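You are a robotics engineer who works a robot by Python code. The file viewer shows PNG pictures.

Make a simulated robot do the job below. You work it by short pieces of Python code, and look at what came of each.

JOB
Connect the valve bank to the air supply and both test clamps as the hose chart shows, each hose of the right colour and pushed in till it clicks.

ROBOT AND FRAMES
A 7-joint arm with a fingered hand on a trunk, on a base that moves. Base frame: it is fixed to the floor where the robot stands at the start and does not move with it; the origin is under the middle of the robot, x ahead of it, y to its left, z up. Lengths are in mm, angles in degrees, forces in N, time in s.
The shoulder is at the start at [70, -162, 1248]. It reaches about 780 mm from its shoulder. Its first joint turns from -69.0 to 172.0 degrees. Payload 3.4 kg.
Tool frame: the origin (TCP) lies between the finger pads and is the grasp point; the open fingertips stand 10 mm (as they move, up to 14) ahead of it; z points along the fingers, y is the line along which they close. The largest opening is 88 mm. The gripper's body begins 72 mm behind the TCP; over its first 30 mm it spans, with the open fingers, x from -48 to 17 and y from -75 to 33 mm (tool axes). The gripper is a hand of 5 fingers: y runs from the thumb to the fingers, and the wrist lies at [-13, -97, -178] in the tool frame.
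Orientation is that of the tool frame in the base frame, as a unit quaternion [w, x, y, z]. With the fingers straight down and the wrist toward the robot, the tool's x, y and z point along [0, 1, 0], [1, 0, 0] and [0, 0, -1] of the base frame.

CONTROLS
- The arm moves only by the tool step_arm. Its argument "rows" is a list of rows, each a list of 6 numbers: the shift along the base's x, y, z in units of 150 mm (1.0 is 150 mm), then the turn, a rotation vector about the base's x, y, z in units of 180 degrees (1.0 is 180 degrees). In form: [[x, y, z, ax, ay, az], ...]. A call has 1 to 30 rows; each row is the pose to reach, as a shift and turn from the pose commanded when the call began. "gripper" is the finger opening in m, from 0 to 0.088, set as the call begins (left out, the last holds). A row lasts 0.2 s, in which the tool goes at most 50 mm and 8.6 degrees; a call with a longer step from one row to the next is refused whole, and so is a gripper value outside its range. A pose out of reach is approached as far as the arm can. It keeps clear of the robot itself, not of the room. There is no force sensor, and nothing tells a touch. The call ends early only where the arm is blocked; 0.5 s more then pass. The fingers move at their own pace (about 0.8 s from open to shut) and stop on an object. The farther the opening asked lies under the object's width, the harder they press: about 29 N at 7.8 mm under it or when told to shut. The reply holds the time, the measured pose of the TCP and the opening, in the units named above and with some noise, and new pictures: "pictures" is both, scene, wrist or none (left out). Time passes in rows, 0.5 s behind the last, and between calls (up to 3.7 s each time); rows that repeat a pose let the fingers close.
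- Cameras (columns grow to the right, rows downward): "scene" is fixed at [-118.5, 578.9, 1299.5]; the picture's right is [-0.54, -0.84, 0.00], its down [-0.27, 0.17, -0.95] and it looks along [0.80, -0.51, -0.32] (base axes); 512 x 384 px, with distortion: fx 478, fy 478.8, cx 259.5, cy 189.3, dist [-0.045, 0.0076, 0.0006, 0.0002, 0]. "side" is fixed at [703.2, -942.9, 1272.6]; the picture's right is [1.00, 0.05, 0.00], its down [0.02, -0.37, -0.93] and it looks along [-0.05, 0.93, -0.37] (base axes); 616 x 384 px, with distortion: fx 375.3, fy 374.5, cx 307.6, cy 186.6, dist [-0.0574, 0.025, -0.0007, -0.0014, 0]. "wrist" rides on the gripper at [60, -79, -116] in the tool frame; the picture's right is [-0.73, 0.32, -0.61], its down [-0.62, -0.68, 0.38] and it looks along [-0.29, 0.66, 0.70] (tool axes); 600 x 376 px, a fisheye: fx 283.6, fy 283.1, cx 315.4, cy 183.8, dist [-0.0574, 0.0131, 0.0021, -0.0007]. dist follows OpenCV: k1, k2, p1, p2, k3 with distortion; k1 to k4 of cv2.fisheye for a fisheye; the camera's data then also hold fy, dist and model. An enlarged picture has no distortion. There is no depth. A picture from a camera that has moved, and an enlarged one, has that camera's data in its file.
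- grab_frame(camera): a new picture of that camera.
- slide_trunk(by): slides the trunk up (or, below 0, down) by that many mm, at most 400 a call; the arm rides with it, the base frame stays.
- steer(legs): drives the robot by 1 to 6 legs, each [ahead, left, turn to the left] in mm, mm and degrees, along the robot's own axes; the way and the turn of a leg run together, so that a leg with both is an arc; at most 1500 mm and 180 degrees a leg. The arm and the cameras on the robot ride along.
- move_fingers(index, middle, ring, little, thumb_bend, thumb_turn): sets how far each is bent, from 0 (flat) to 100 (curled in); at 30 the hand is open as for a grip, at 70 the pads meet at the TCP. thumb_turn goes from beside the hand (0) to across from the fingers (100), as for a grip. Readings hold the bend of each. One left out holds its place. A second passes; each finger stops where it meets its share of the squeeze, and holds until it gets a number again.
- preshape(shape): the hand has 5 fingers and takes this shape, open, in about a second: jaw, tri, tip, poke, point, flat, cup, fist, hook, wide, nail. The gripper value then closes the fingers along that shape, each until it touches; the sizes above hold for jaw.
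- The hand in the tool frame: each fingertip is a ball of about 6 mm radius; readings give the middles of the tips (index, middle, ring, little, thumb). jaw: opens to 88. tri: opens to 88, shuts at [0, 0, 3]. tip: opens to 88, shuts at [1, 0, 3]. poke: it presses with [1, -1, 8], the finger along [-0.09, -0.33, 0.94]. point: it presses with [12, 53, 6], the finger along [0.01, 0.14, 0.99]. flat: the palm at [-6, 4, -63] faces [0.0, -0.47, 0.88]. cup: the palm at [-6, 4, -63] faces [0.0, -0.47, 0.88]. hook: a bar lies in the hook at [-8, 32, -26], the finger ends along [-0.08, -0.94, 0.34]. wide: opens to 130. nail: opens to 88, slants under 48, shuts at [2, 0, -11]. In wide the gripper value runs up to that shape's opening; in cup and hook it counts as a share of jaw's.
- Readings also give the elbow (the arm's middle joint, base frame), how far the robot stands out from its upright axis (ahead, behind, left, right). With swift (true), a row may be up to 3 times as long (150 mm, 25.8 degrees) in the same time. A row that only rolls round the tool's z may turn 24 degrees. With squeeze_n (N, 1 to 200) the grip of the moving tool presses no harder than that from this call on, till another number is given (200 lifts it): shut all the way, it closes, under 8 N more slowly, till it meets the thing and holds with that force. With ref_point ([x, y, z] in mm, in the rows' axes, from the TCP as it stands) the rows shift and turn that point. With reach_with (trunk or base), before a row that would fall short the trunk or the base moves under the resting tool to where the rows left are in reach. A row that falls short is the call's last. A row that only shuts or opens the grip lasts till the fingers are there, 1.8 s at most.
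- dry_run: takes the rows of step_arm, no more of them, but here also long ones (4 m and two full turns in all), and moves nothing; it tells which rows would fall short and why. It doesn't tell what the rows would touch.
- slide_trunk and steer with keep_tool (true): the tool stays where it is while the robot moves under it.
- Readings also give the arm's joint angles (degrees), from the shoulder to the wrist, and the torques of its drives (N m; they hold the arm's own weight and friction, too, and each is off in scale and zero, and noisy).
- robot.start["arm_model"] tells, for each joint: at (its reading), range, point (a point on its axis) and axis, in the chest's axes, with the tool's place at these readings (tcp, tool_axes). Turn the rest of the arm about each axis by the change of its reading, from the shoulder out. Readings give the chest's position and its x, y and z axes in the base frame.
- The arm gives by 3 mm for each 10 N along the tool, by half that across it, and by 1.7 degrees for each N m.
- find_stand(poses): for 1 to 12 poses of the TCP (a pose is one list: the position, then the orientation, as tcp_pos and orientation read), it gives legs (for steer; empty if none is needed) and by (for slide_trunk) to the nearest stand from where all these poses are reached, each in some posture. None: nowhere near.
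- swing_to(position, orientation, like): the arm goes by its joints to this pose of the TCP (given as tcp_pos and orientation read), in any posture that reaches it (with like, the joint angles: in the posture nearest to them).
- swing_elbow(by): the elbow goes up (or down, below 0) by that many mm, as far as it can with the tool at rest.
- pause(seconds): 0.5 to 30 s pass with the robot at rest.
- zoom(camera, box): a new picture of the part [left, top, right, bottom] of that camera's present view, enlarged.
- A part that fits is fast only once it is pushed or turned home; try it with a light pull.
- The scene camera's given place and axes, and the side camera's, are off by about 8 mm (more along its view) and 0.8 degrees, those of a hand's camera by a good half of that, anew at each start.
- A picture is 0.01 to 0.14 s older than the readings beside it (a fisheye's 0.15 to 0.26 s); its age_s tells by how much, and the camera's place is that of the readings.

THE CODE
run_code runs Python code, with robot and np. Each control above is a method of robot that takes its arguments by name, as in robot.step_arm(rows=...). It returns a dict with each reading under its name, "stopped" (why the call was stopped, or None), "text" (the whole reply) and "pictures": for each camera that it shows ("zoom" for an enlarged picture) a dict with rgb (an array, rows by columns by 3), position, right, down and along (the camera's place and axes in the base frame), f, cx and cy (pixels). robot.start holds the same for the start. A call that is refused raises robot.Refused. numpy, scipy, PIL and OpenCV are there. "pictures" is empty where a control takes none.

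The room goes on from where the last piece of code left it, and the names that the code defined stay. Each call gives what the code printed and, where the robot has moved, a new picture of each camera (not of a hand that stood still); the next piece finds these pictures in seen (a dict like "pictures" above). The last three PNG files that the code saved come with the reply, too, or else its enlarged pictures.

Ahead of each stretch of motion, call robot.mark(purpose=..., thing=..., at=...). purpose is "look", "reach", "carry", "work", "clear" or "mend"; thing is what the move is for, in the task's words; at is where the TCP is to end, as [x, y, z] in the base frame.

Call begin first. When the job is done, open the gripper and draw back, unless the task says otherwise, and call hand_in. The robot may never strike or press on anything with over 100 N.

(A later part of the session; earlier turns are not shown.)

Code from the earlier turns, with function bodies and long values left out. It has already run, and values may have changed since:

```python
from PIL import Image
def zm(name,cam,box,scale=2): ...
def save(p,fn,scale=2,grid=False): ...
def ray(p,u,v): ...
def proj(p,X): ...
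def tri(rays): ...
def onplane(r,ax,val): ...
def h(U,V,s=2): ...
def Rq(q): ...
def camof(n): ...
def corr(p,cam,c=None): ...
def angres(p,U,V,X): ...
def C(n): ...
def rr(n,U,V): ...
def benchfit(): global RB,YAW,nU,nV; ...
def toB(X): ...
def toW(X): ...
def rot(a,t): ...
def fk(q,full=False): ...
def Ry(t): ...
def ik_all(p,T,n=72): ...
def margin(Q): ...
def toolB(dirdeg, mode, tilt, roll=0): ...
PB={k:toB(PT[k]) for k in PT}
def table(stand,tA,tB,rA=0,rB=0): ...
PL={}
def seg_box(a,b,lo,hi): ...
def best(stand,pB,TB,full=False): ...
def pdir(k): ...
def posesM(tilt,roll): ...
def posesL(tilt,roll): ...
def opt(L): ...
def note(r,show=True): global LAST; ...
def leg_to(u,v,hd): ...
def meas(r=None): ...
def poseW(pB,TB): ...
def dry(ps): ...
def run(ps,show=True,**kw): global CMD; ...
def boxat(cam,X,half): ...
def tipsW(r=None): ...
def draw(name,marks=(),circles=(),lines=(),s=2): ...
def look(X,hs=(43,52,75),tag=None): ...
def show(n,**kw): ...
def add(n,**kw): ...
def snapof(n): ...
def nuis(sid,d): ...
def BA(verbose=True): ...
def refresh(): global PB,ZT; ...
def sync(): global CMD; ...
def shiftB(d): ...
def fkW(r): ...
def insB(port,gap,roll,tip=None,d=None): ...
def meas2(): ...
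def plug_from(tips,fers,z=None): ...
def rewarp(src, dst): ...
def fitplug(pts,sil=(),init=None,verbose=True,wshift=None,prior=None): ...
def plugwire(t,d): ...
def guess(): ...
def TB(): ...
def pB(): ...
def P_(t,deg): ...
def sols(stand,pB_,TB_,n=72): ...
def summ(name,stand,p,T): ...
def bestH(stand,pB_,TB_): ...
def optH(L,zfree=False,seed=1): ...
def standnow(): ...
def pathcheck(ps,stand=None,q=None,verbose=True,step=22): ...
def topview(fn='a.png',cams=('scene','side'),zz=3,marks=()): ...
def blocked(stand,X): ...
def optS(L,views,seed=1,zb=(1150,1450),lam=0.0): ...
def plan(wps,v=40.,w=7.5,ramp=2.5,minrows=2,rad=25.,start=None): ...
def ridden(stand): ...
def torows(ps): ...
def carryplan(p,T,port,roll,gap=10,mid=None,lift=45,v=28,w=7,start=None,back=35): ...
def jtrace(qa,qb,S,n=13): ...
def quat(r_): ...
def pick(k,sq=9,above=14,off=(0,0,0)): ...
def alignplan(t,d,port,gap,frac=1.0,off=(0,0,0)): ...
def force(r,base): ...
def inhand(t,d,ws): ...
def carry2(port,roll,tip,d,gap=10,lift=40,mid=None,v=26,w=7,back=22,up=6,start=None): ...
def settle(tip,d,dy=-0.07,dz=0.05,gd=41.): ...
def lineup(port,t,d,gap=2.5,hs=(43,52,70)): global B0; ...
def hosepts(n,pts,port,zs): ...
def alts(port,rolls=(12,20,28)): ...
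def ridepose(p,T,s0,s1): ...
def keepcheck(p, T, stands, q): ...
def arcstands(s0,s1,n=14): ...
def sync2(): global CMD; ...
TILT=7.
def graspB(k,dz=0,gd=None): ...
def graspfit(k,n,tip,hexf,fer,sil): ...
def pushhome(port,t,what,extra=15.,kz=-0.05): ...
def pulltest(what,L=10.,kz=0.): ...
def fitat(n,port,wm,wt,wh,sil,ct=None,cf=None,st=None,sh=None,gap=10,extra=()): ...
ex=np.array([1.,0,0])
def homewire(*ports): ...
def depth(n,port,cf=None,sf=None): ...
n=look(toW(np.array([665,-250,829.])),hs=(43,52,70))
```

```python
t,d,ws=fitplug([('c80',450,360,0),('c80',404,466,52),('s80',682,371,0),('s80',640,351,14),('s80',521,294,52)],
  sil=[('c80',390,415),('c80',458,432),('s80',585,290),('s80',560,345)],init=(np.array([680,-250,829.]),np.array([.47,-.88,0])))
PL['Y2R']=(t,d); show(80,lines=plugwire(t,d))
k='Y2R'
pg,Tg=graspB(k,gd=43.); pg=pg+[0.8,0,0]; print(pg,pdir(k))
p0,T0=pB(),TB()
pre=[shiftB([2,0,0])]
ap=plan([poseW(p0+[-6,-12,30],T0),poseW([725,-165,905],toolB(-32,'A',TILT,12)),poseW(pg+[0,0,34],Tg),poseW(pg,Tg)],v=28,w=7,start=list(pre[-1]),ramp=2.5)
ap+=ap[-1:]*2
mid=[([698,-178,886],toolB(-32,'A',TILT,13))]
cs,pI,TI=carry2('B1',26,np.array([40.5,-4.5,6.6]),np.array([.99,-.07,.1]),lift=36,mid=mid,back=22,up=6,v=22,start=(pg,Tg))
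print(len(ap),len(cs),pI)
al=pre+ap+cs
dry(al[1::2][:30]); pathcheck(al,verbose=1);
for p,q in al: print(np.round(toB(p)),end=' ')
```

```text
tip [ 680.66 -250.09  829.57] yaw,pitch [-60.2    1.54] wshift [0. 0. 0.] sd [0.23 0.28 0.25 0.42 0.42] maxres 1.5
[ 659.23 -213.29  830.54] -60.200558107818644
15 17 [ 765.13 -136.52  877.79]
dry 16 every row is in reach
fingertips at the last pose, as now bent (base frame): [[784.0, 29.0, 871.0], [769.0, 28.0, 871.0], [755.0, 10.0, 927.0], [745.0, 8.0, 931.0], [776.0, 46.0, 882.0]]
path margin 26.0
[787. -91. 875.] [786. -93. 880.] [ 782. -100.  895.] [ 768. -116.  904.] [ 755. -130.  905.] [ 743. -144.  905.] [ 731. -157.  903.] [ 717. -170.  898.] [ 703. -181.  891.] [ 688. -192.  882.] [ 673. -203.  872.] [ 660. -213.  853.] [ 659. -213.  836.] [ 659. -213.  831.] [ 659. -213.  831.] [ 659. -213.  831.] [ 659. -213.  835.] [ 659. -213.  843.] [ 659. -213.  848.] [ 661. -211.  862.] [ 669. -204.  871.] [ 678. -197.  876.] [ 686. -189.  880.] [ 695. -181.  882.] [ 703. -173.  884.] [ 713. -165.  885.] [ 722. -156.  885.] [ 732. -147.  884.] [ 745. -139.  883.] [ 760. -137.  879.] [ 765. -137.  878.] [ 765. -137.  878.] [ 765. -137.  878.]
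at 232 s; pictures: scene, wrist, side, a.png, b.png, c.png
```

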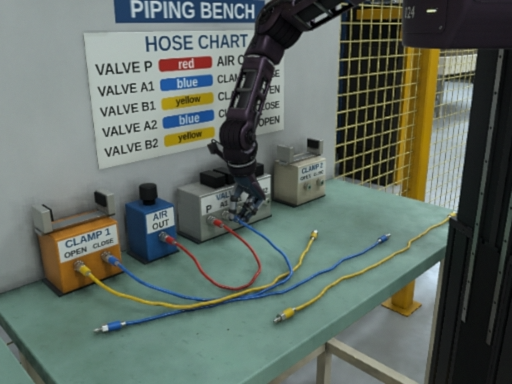

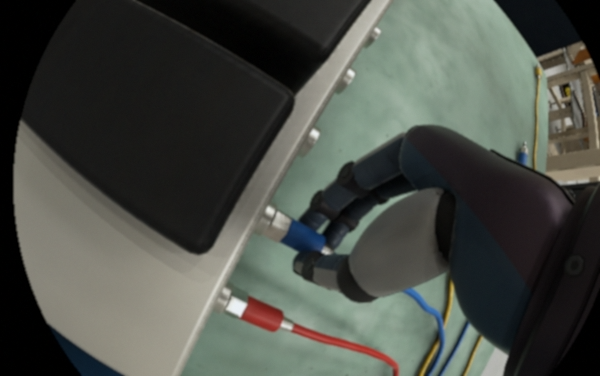

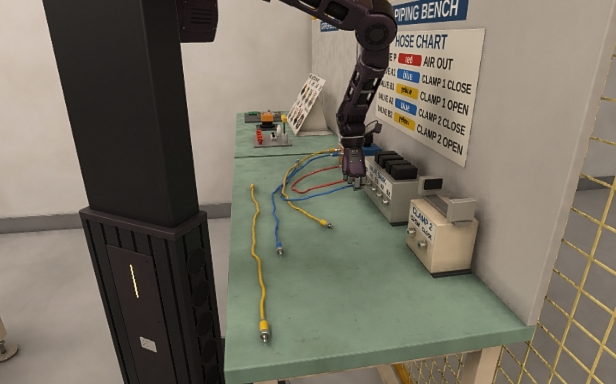

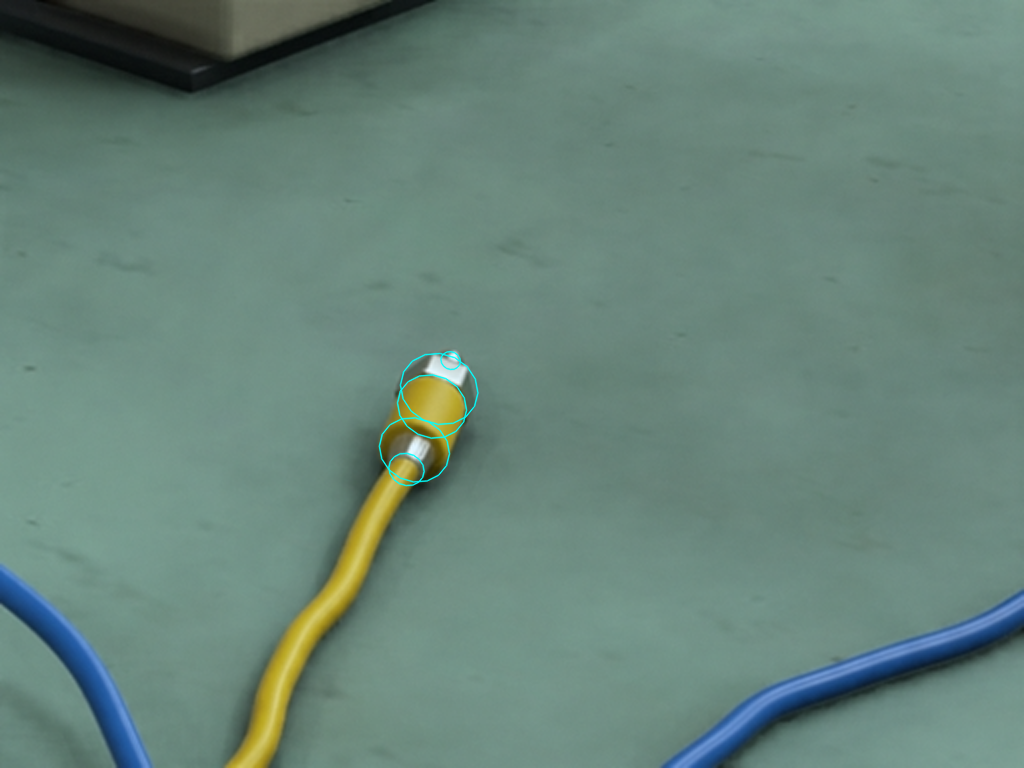

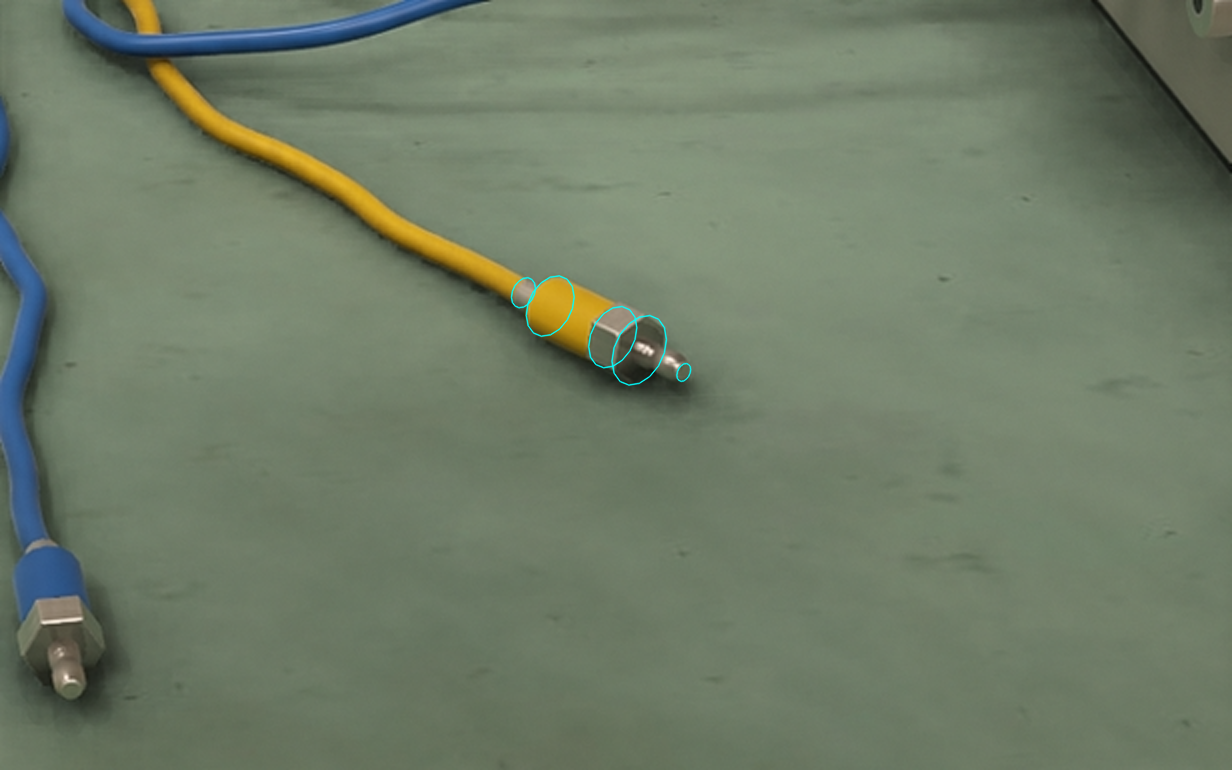

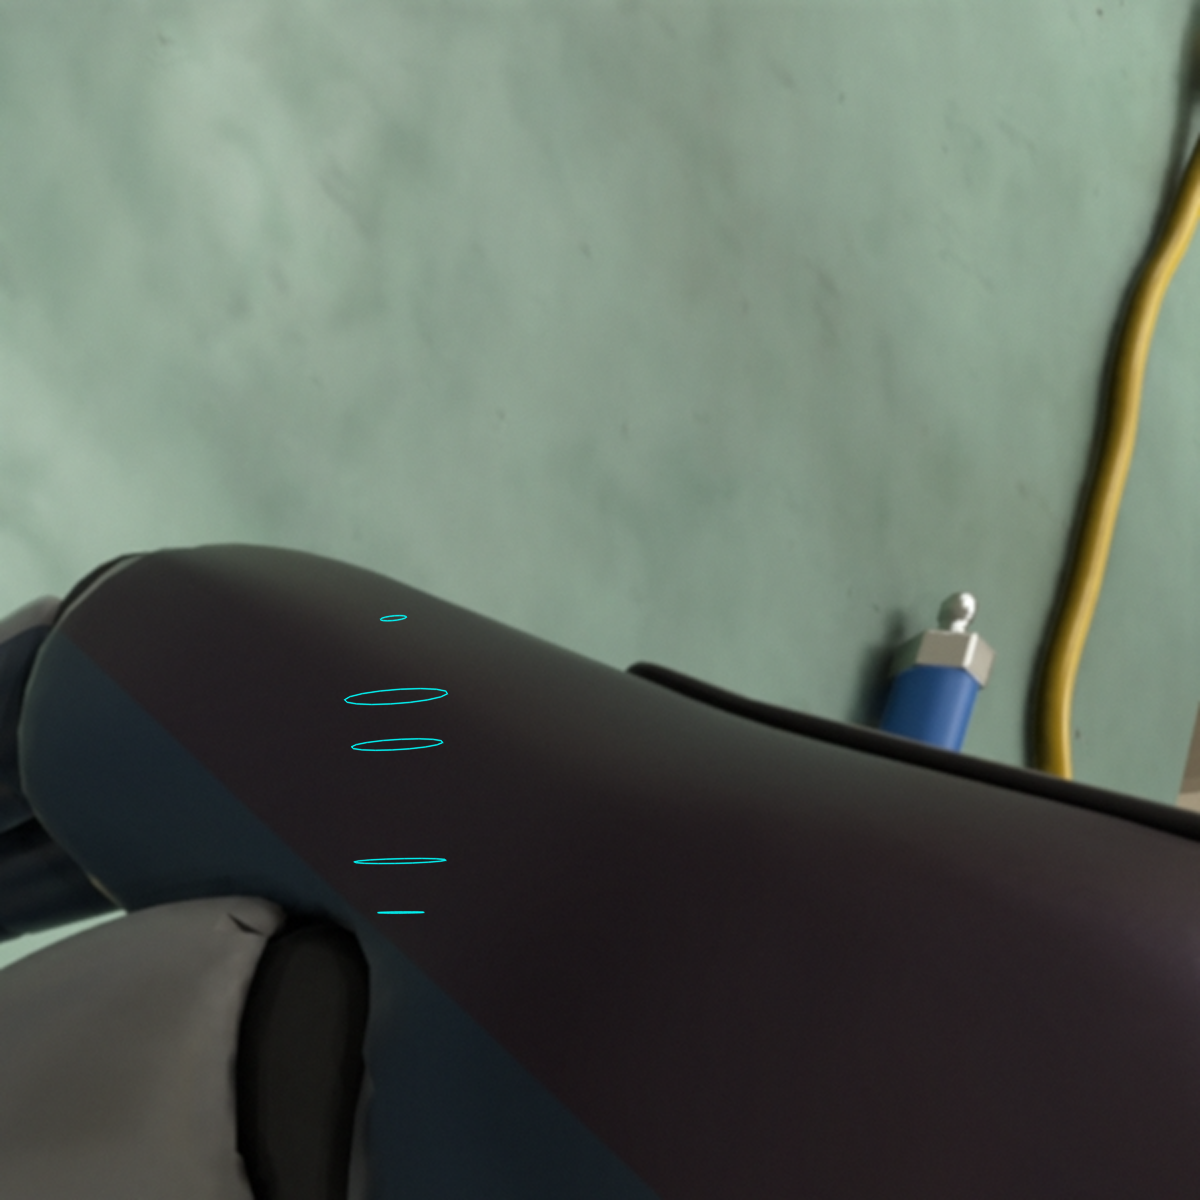

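```python
robot.mark(purpose='clear',thing='blue hose plug in valve A1',at=[float(x) for x in pre[-1][0]])
r=run(pre,gripper=0.028); print(r['fingertips'])
robot.mark(purpose='reach',thing='free end of the yellow hose from clamp 1 OPEN',at=[float(x) for x in ap[-1][0]])
r=run(ap); print(r['fingertips'])
n=look(toW(PL[k][0]-25*PL[k][1])); show(n,lines=plugwire(*PL[k])); print(n)
```

```text
t 232.8 stopped None tcpB [786.03 -91.3  875.8 ] w 23.7 q [59.1, 55.2, -121.8, 83.4, -109.5, 44.4, 19.0]
  err pos [-1.26 -0.2   0.73] rot [ 0.09 -0.22  0.11]
[[8.2, 20.0, 3.1], [-8.4, 19.5, 3.4], [-21.2, -5.4, -48.3], [-31.6, -5.8, -55.1], [-0.2, -19.8, 2.8]]
t 236.1 stopped None tcpB [ 659.81 -214.41  830.  ] w 28.4 q [42.0, 51.2, -116.6, 75.3, -74.9, 49.3, 43.8]
  err pos [ 0.58 -1.13 -0.54] rot [-0.21 -0.01  0.06]
[[8.2, 20.0, 3.1], [-6.8, 19.9, 2.7], [-20.8, -6.7, -46.4], [-29.8, -6.9, -52.0], [-0.6, -20.9, 2.0]]
81
at 236 s; pictures: scene, wrist, side, a.png, b.png, c.png
```

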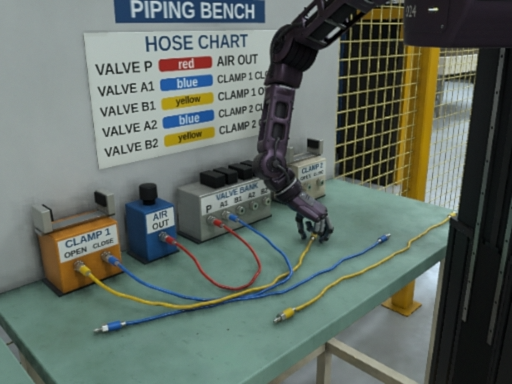

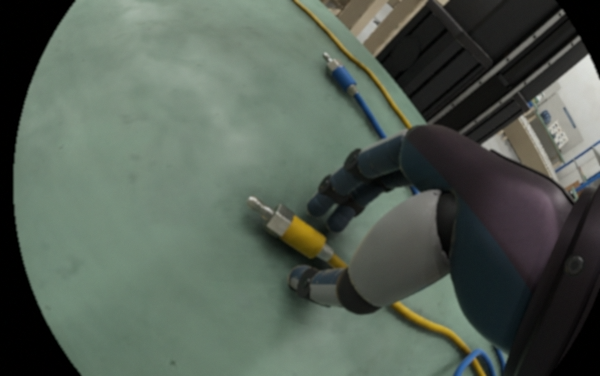

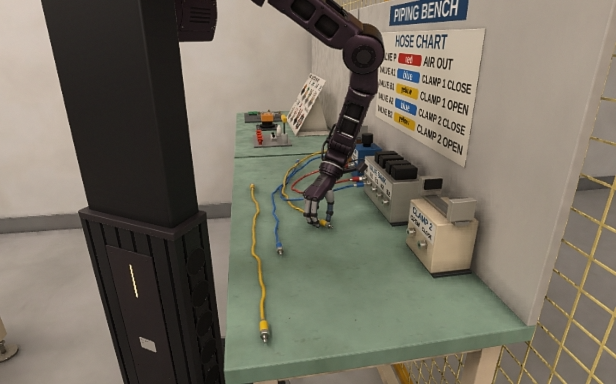

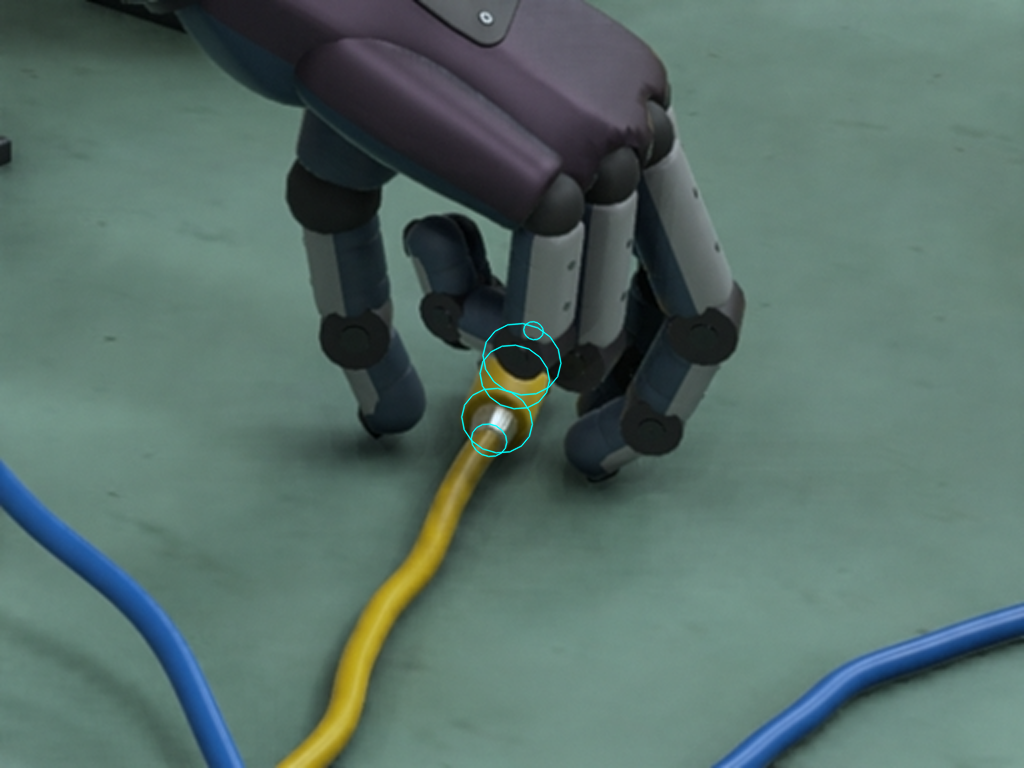

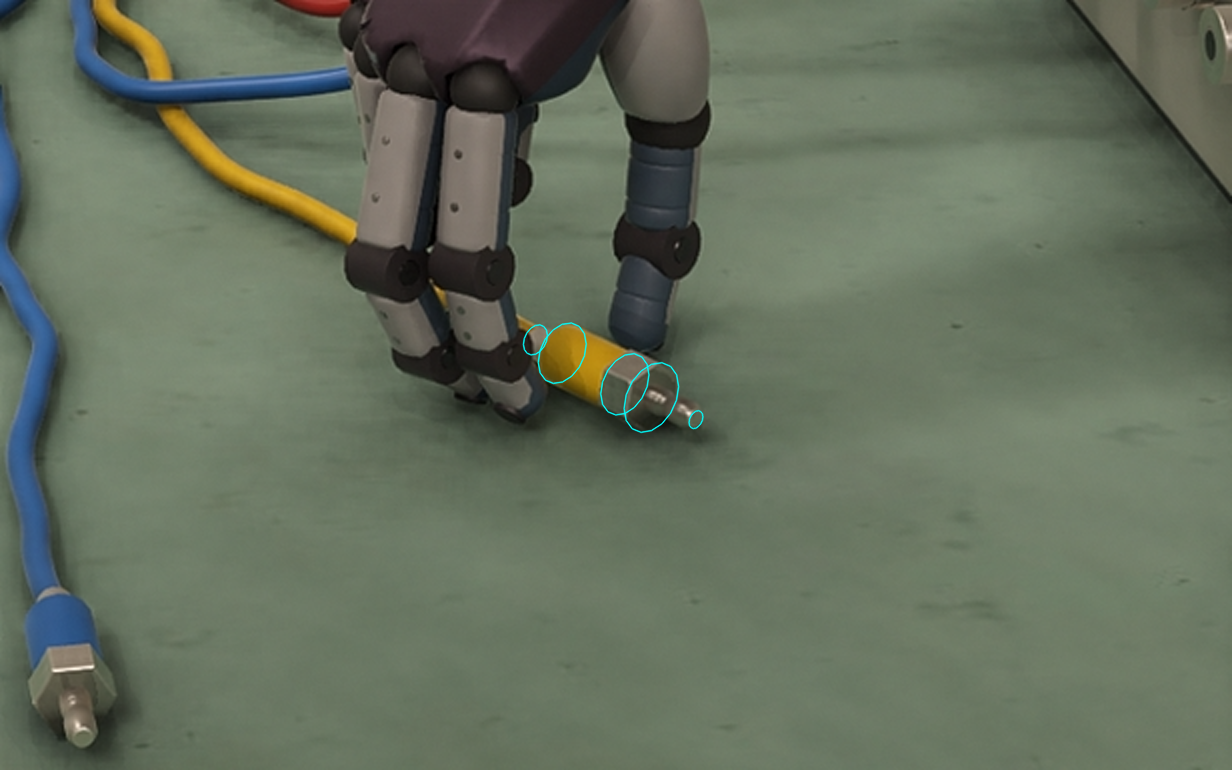

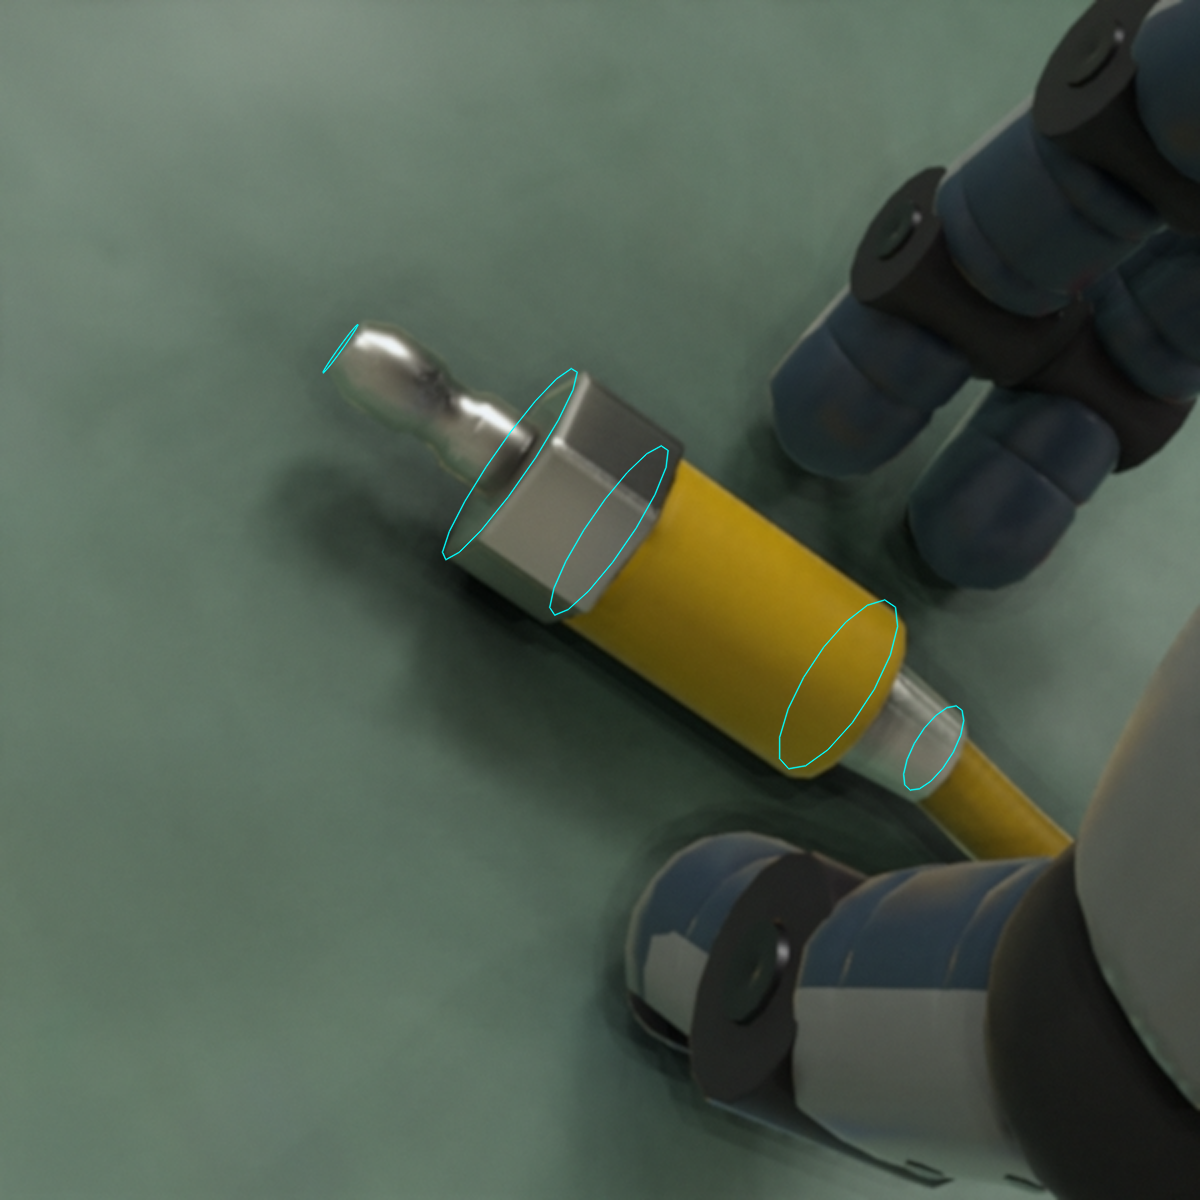

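```python
s,ax=graspfit('Y2R',81,(344,349),(516,465),(941,769),[(705,476),(870,595),(600,641),(770,763)])
if 39.8<s<42.8 and abs(ax[1]+1.5)<2:
    r=run([shiftB([0,0,0])],gripper=0.0,squeeze_n=9); print(r['fingertips'],r['bend'])
    n=look(toW(PL[k][0]-25*PL[k][1])); Image.fromarray(draw(f'w{n}')).save('c.png'); print(n)
```

```text
tip [ 680.37 -250.22  829.73] yaw,pitch [-60.92   1.84] wshift [-0.6  -0.78 -1.19] sd [0.23 0.3  0.26 0.29 0.37] maxres 2.4
GD 40.8 axis at TCP [ 0.   -1.62  1.53] dir [1.   0.01 0.09]
t 237.4 stopped None tcpB [ 659.62 -214.78  830.4 ] w 8.4 q [42.0, 51.3, -116.6, 75.4, -75.0, 49.3, 43.8]
  err pos [ 0.4  -1.49 -0.14] rot [-0.21 -0.01  0.06]
[[7.4, 8.8, 2.9], [-6.9, 5.1, 4.5], [-20.8, -6.7, -46.4], [-29.8, -6.9, -52.0], [-0.4, -15.9, 2.6]] [67.0, 70.0, 95.0, 96.0, 63.0, 100.0]
82
at 237 s; pictures: scene, wrist, side, c.png
```

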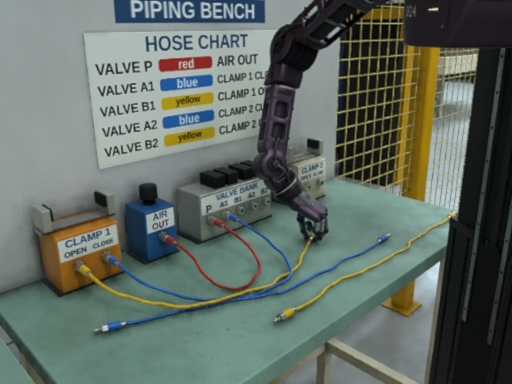

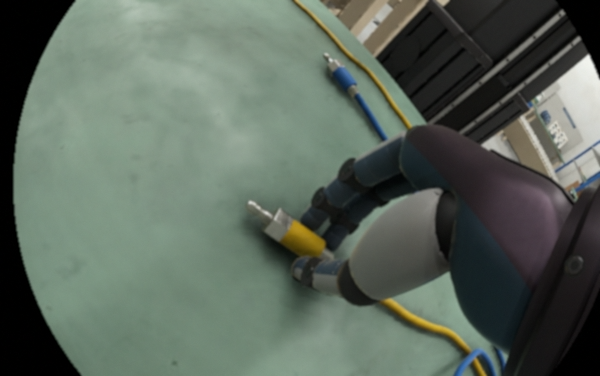

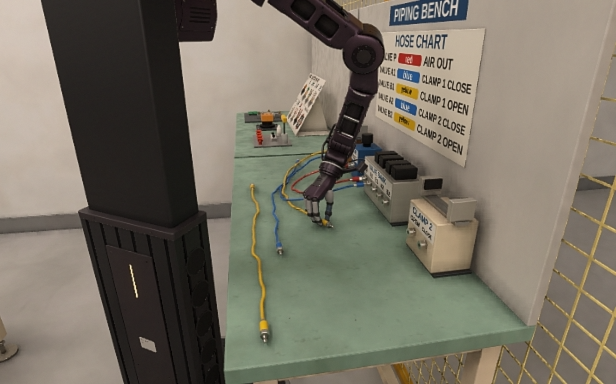

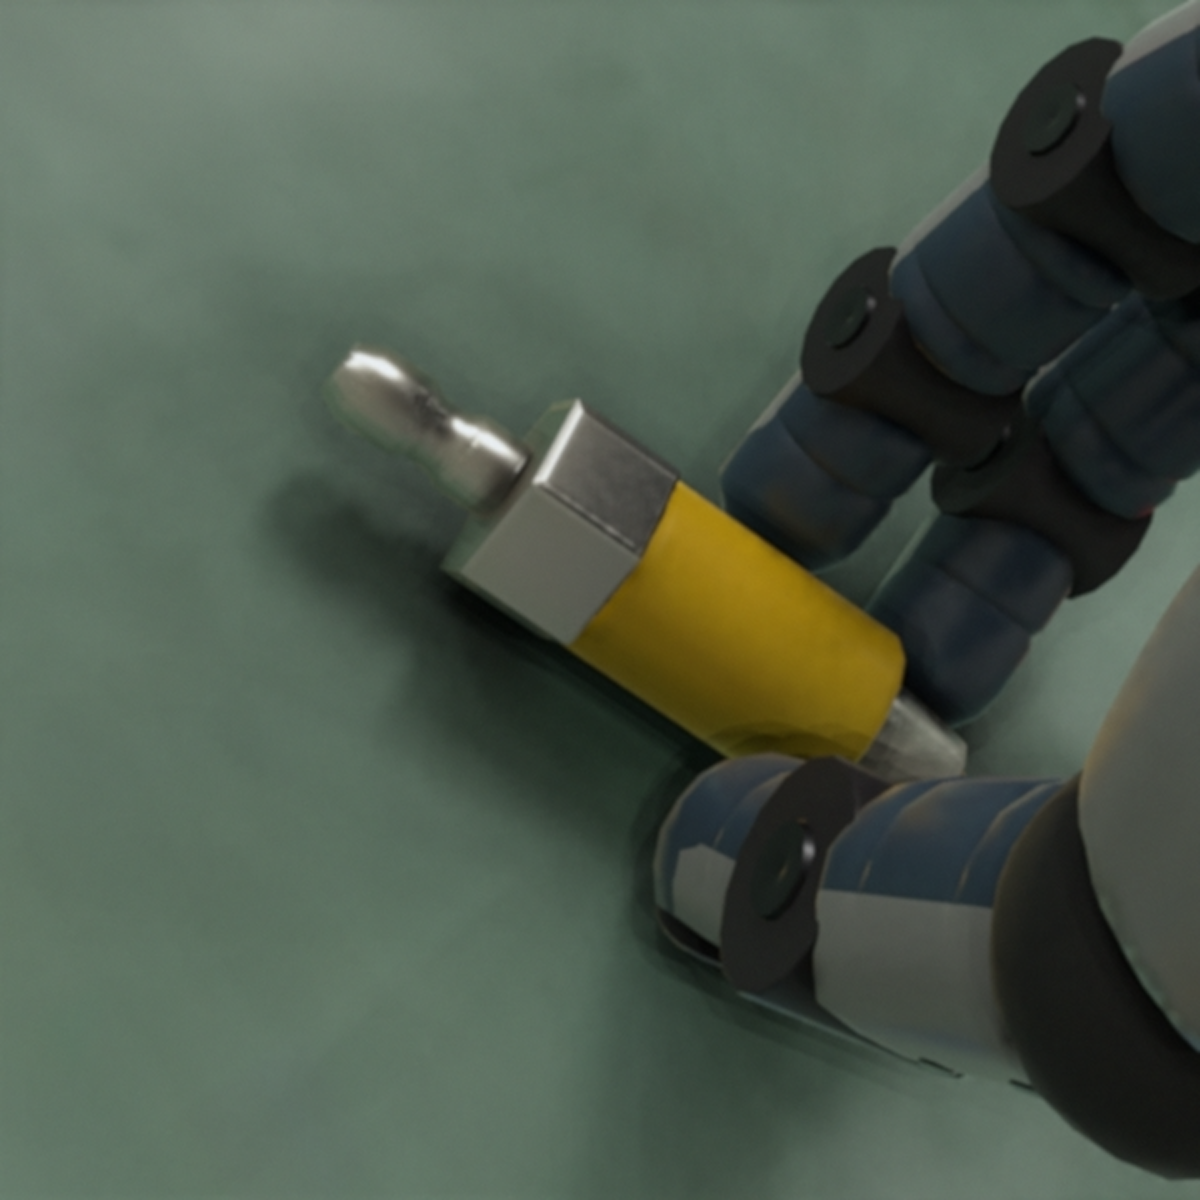

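```python
cs,pI,TI=carry2('B1',26,np.array([40.8,-4.2,6.2]),np.array([.99,-.06,.1]),lift=36,mid=mid,back=22,up=5,v=22)
robot.mark(purpose='carry',thing='yellow hose plug to valve B1',at=[float(x) for x in cs[-1][0]])
r=run(cs); print(r['fingertips'],r['joint torques'])
n=look(meas()[0]+toW(np.array([25,0,0.])),hs=(43,52,70)); show(n,marks=[toW(PB['B1'])]); print(n)
```

```text
t 240.9 stopped None tcpB [ 764.07 -137.21  877.2 ] w 7.2 q [56.8, 61.0, -123.5, 92.8, -121.8, 43.6, 28.2]
  err pos [-0.83 -0.79 -0.16] rot [-0.    0.07 -0.05]
[[7.4, 8.8, 2.9], [-7.1, 5.6, 2.5], [-21.1, -4.4, -55.6], [-32.0, -4.6, -58.7], [0.0, -12.7, 2.1]] [7.3, 4.81, 3.01, 0.98, -0.09, 0.09, 0.05]
83
at 241 s; pictures: scene, wrist, side, a.png, b.png, c.png
```

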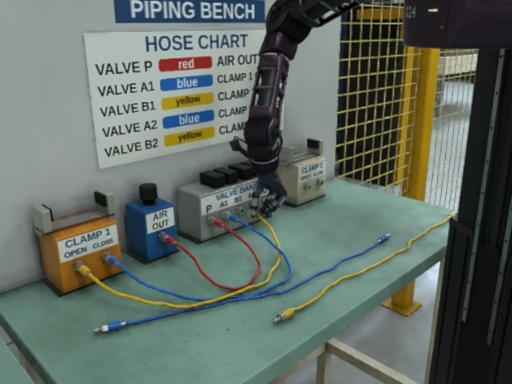

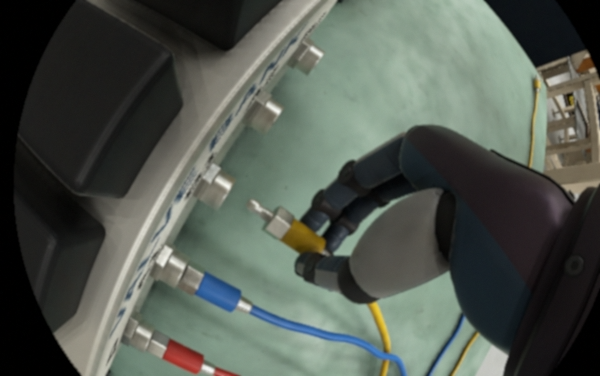

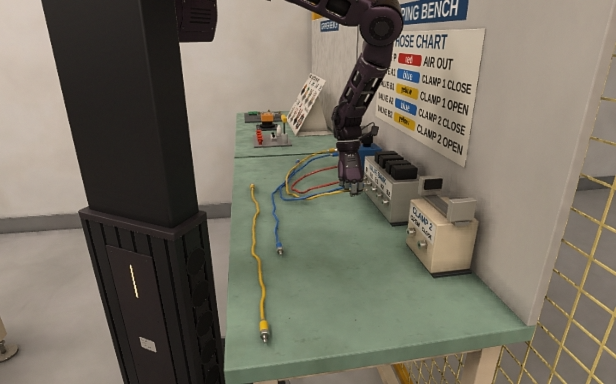

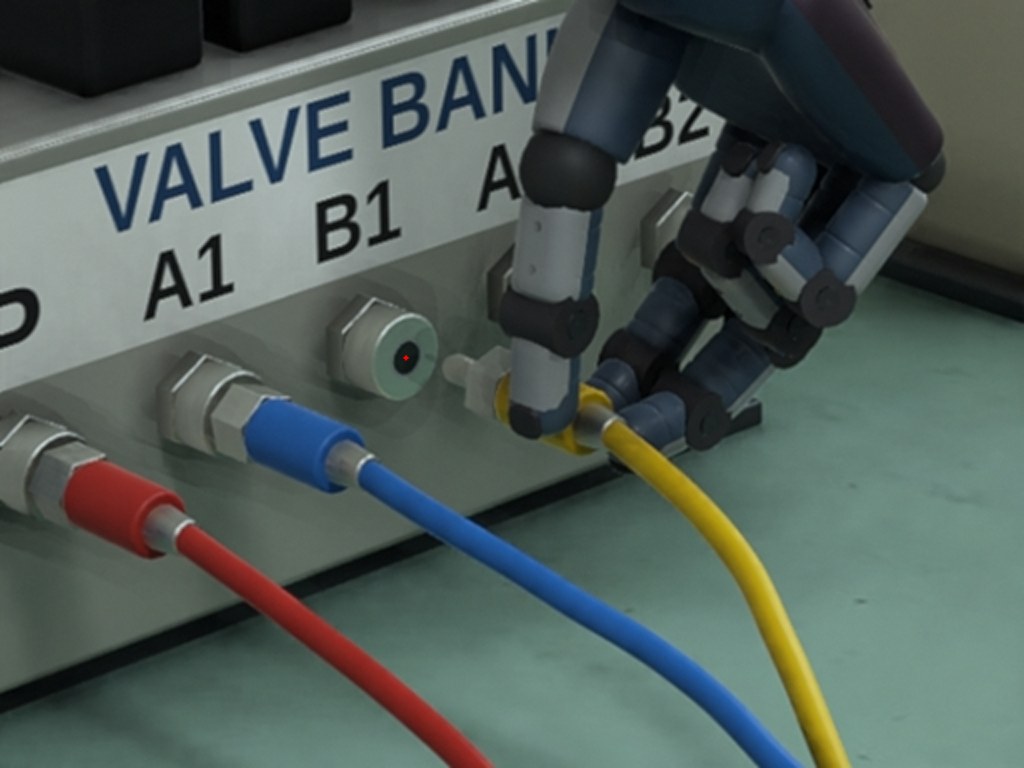

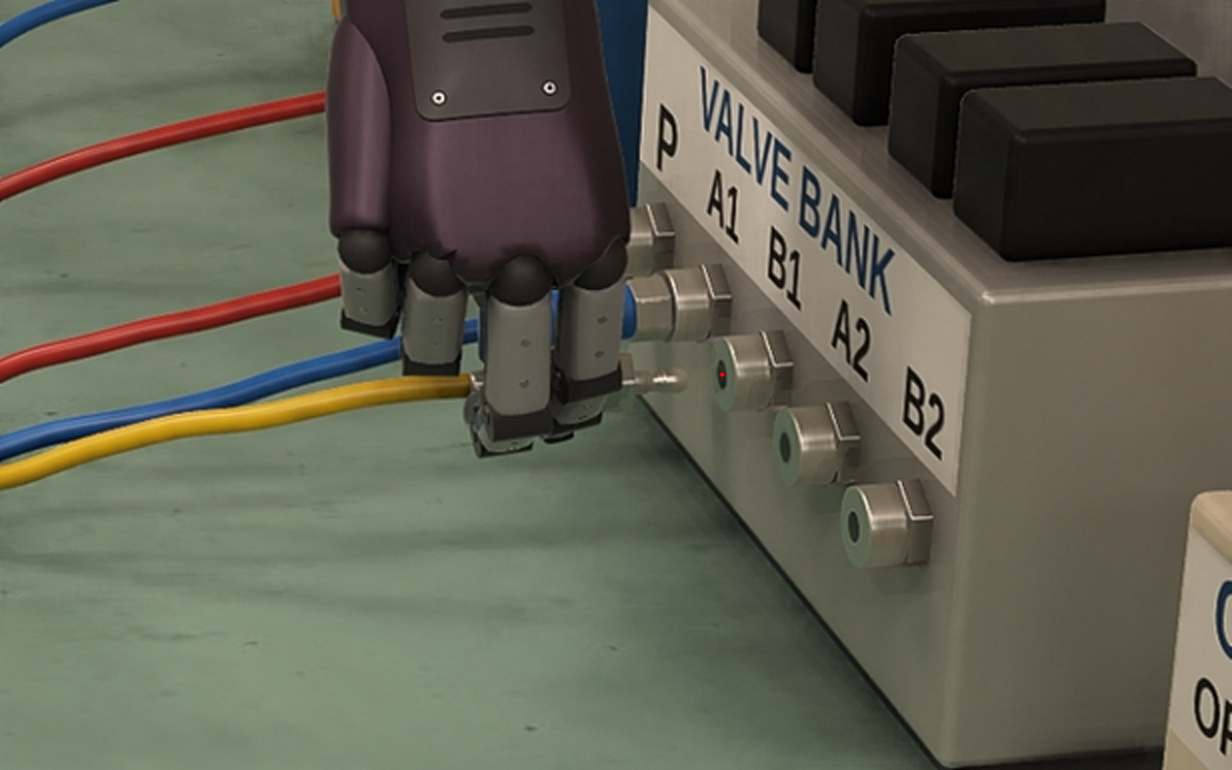

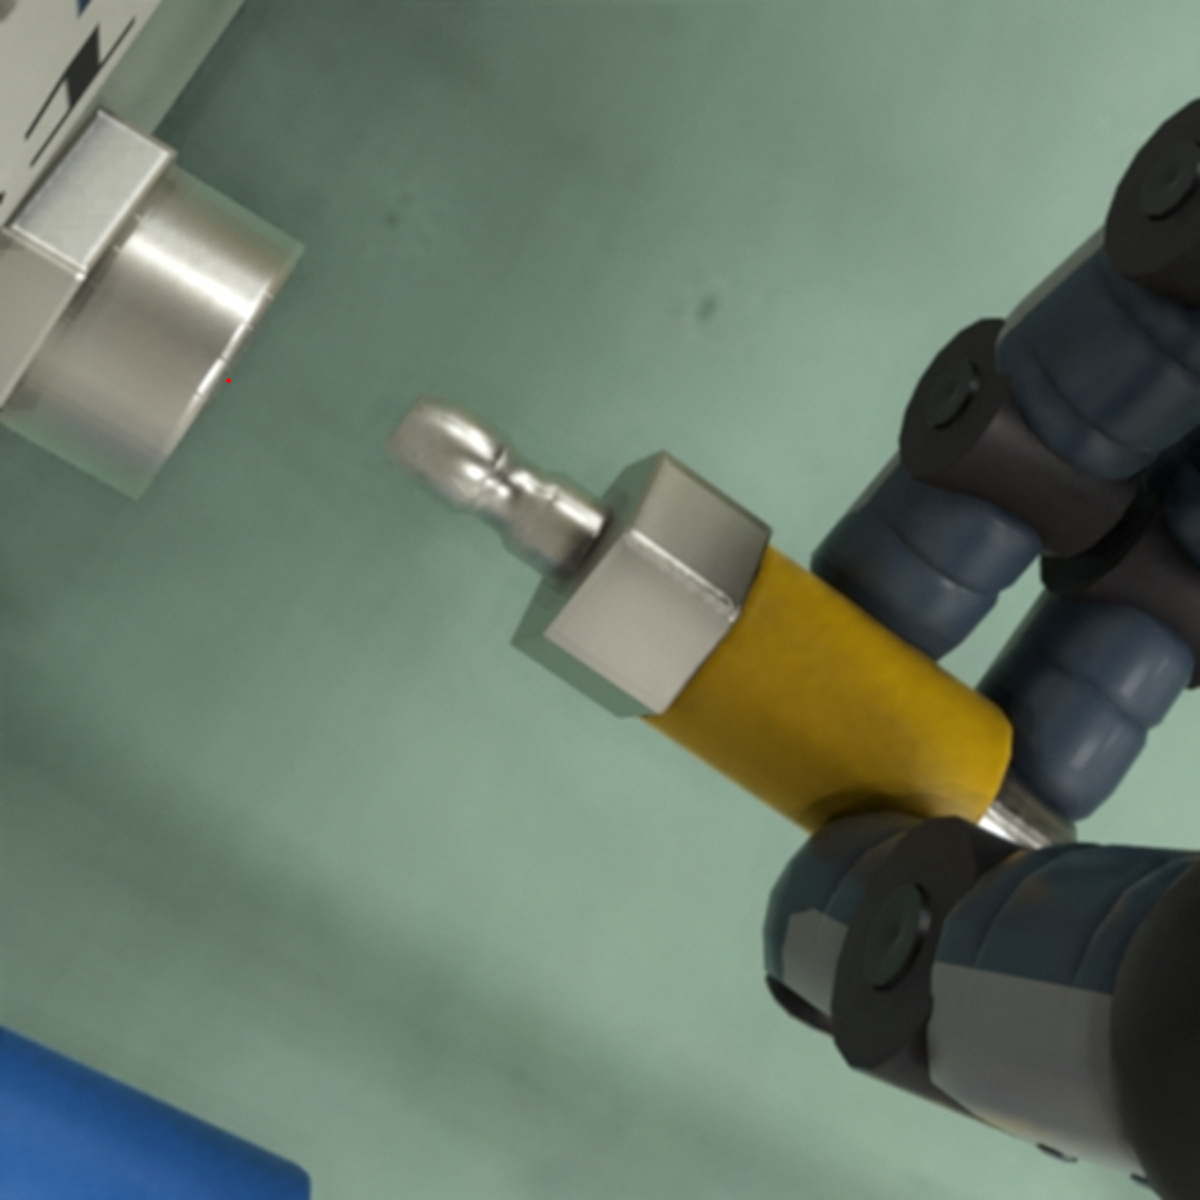

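```python
t,d,ws=fitat(83,'B1',(220,373),(403,422),(586,547),[(792,560),(985,698),(668,733),(790,815)],ct=(448,365),cf=(611,433),st=(686,379),sh=(633,383))
```

```text
tip [ 806.69 -137.01  876.57] yaw,pitch [-3.97 -0.5 ] wshift [0.09 0.36 0.  ] sd [0.18 0.23 0.24 0.34 0.52] maxres 2.9
tip-port [-9.61 -3.03  0.32] inhand (array([41.84, -2.32,  5.34]), array([1.  , 0.  , 0.08]))
at 241 s; pictures: a.png, b.png, c.png
```

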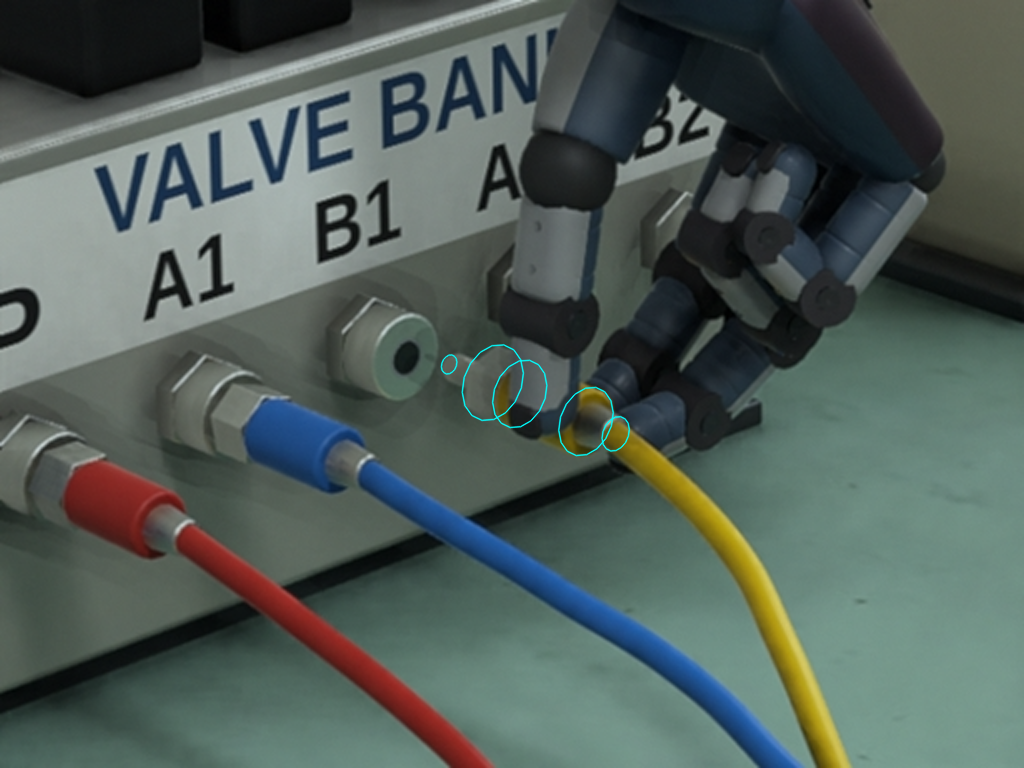

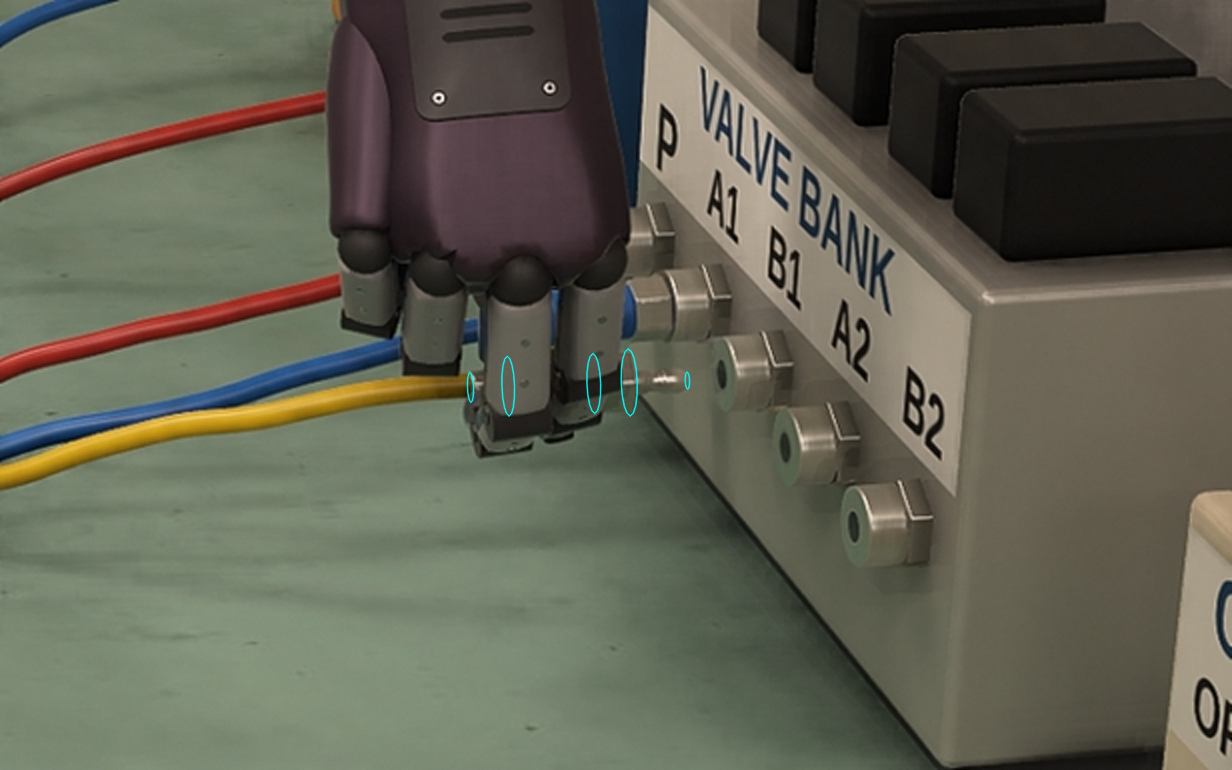

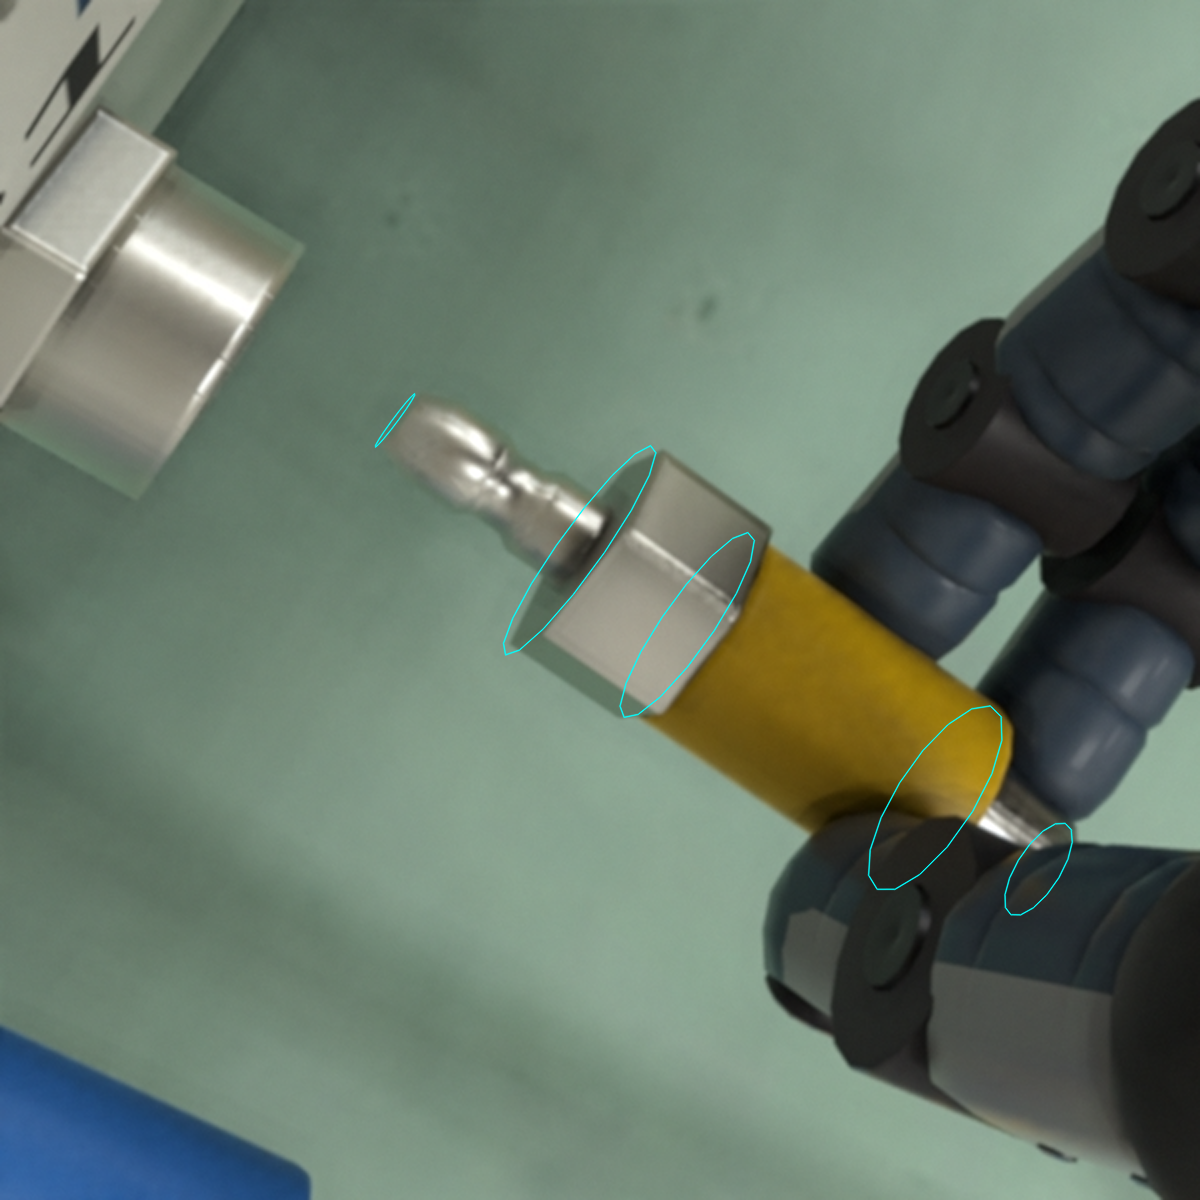

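```python
lineup('B1',t,d,gap=2.8)
```

```text
[ 6.87  0.14 -0.69]
t 242.0 stopped None tcpB [ 771.1  -136.94  876.5 ] w 7.2 q [54.8, 61.3, -121.0, 91.7, -123.4, 44.1, 24.2]
  err pos [-0.67 -0.66 -0.17] rot [ 0.09 -0.14 -0.03]
[[7.4, 8.8, 2.9], [-7.1, 5.6, 2.5], [-21.1, -4.4, -55.6], [-32.0, -4.6, -58.7], [0.0, -12.7, 2.1]] [7.31, 4.92, 2.81, 1.12, -0.1, 0.05, 0.04]
84
at 242 s; pictures: scene, wrist, side, a.png, b.png, c.png
```

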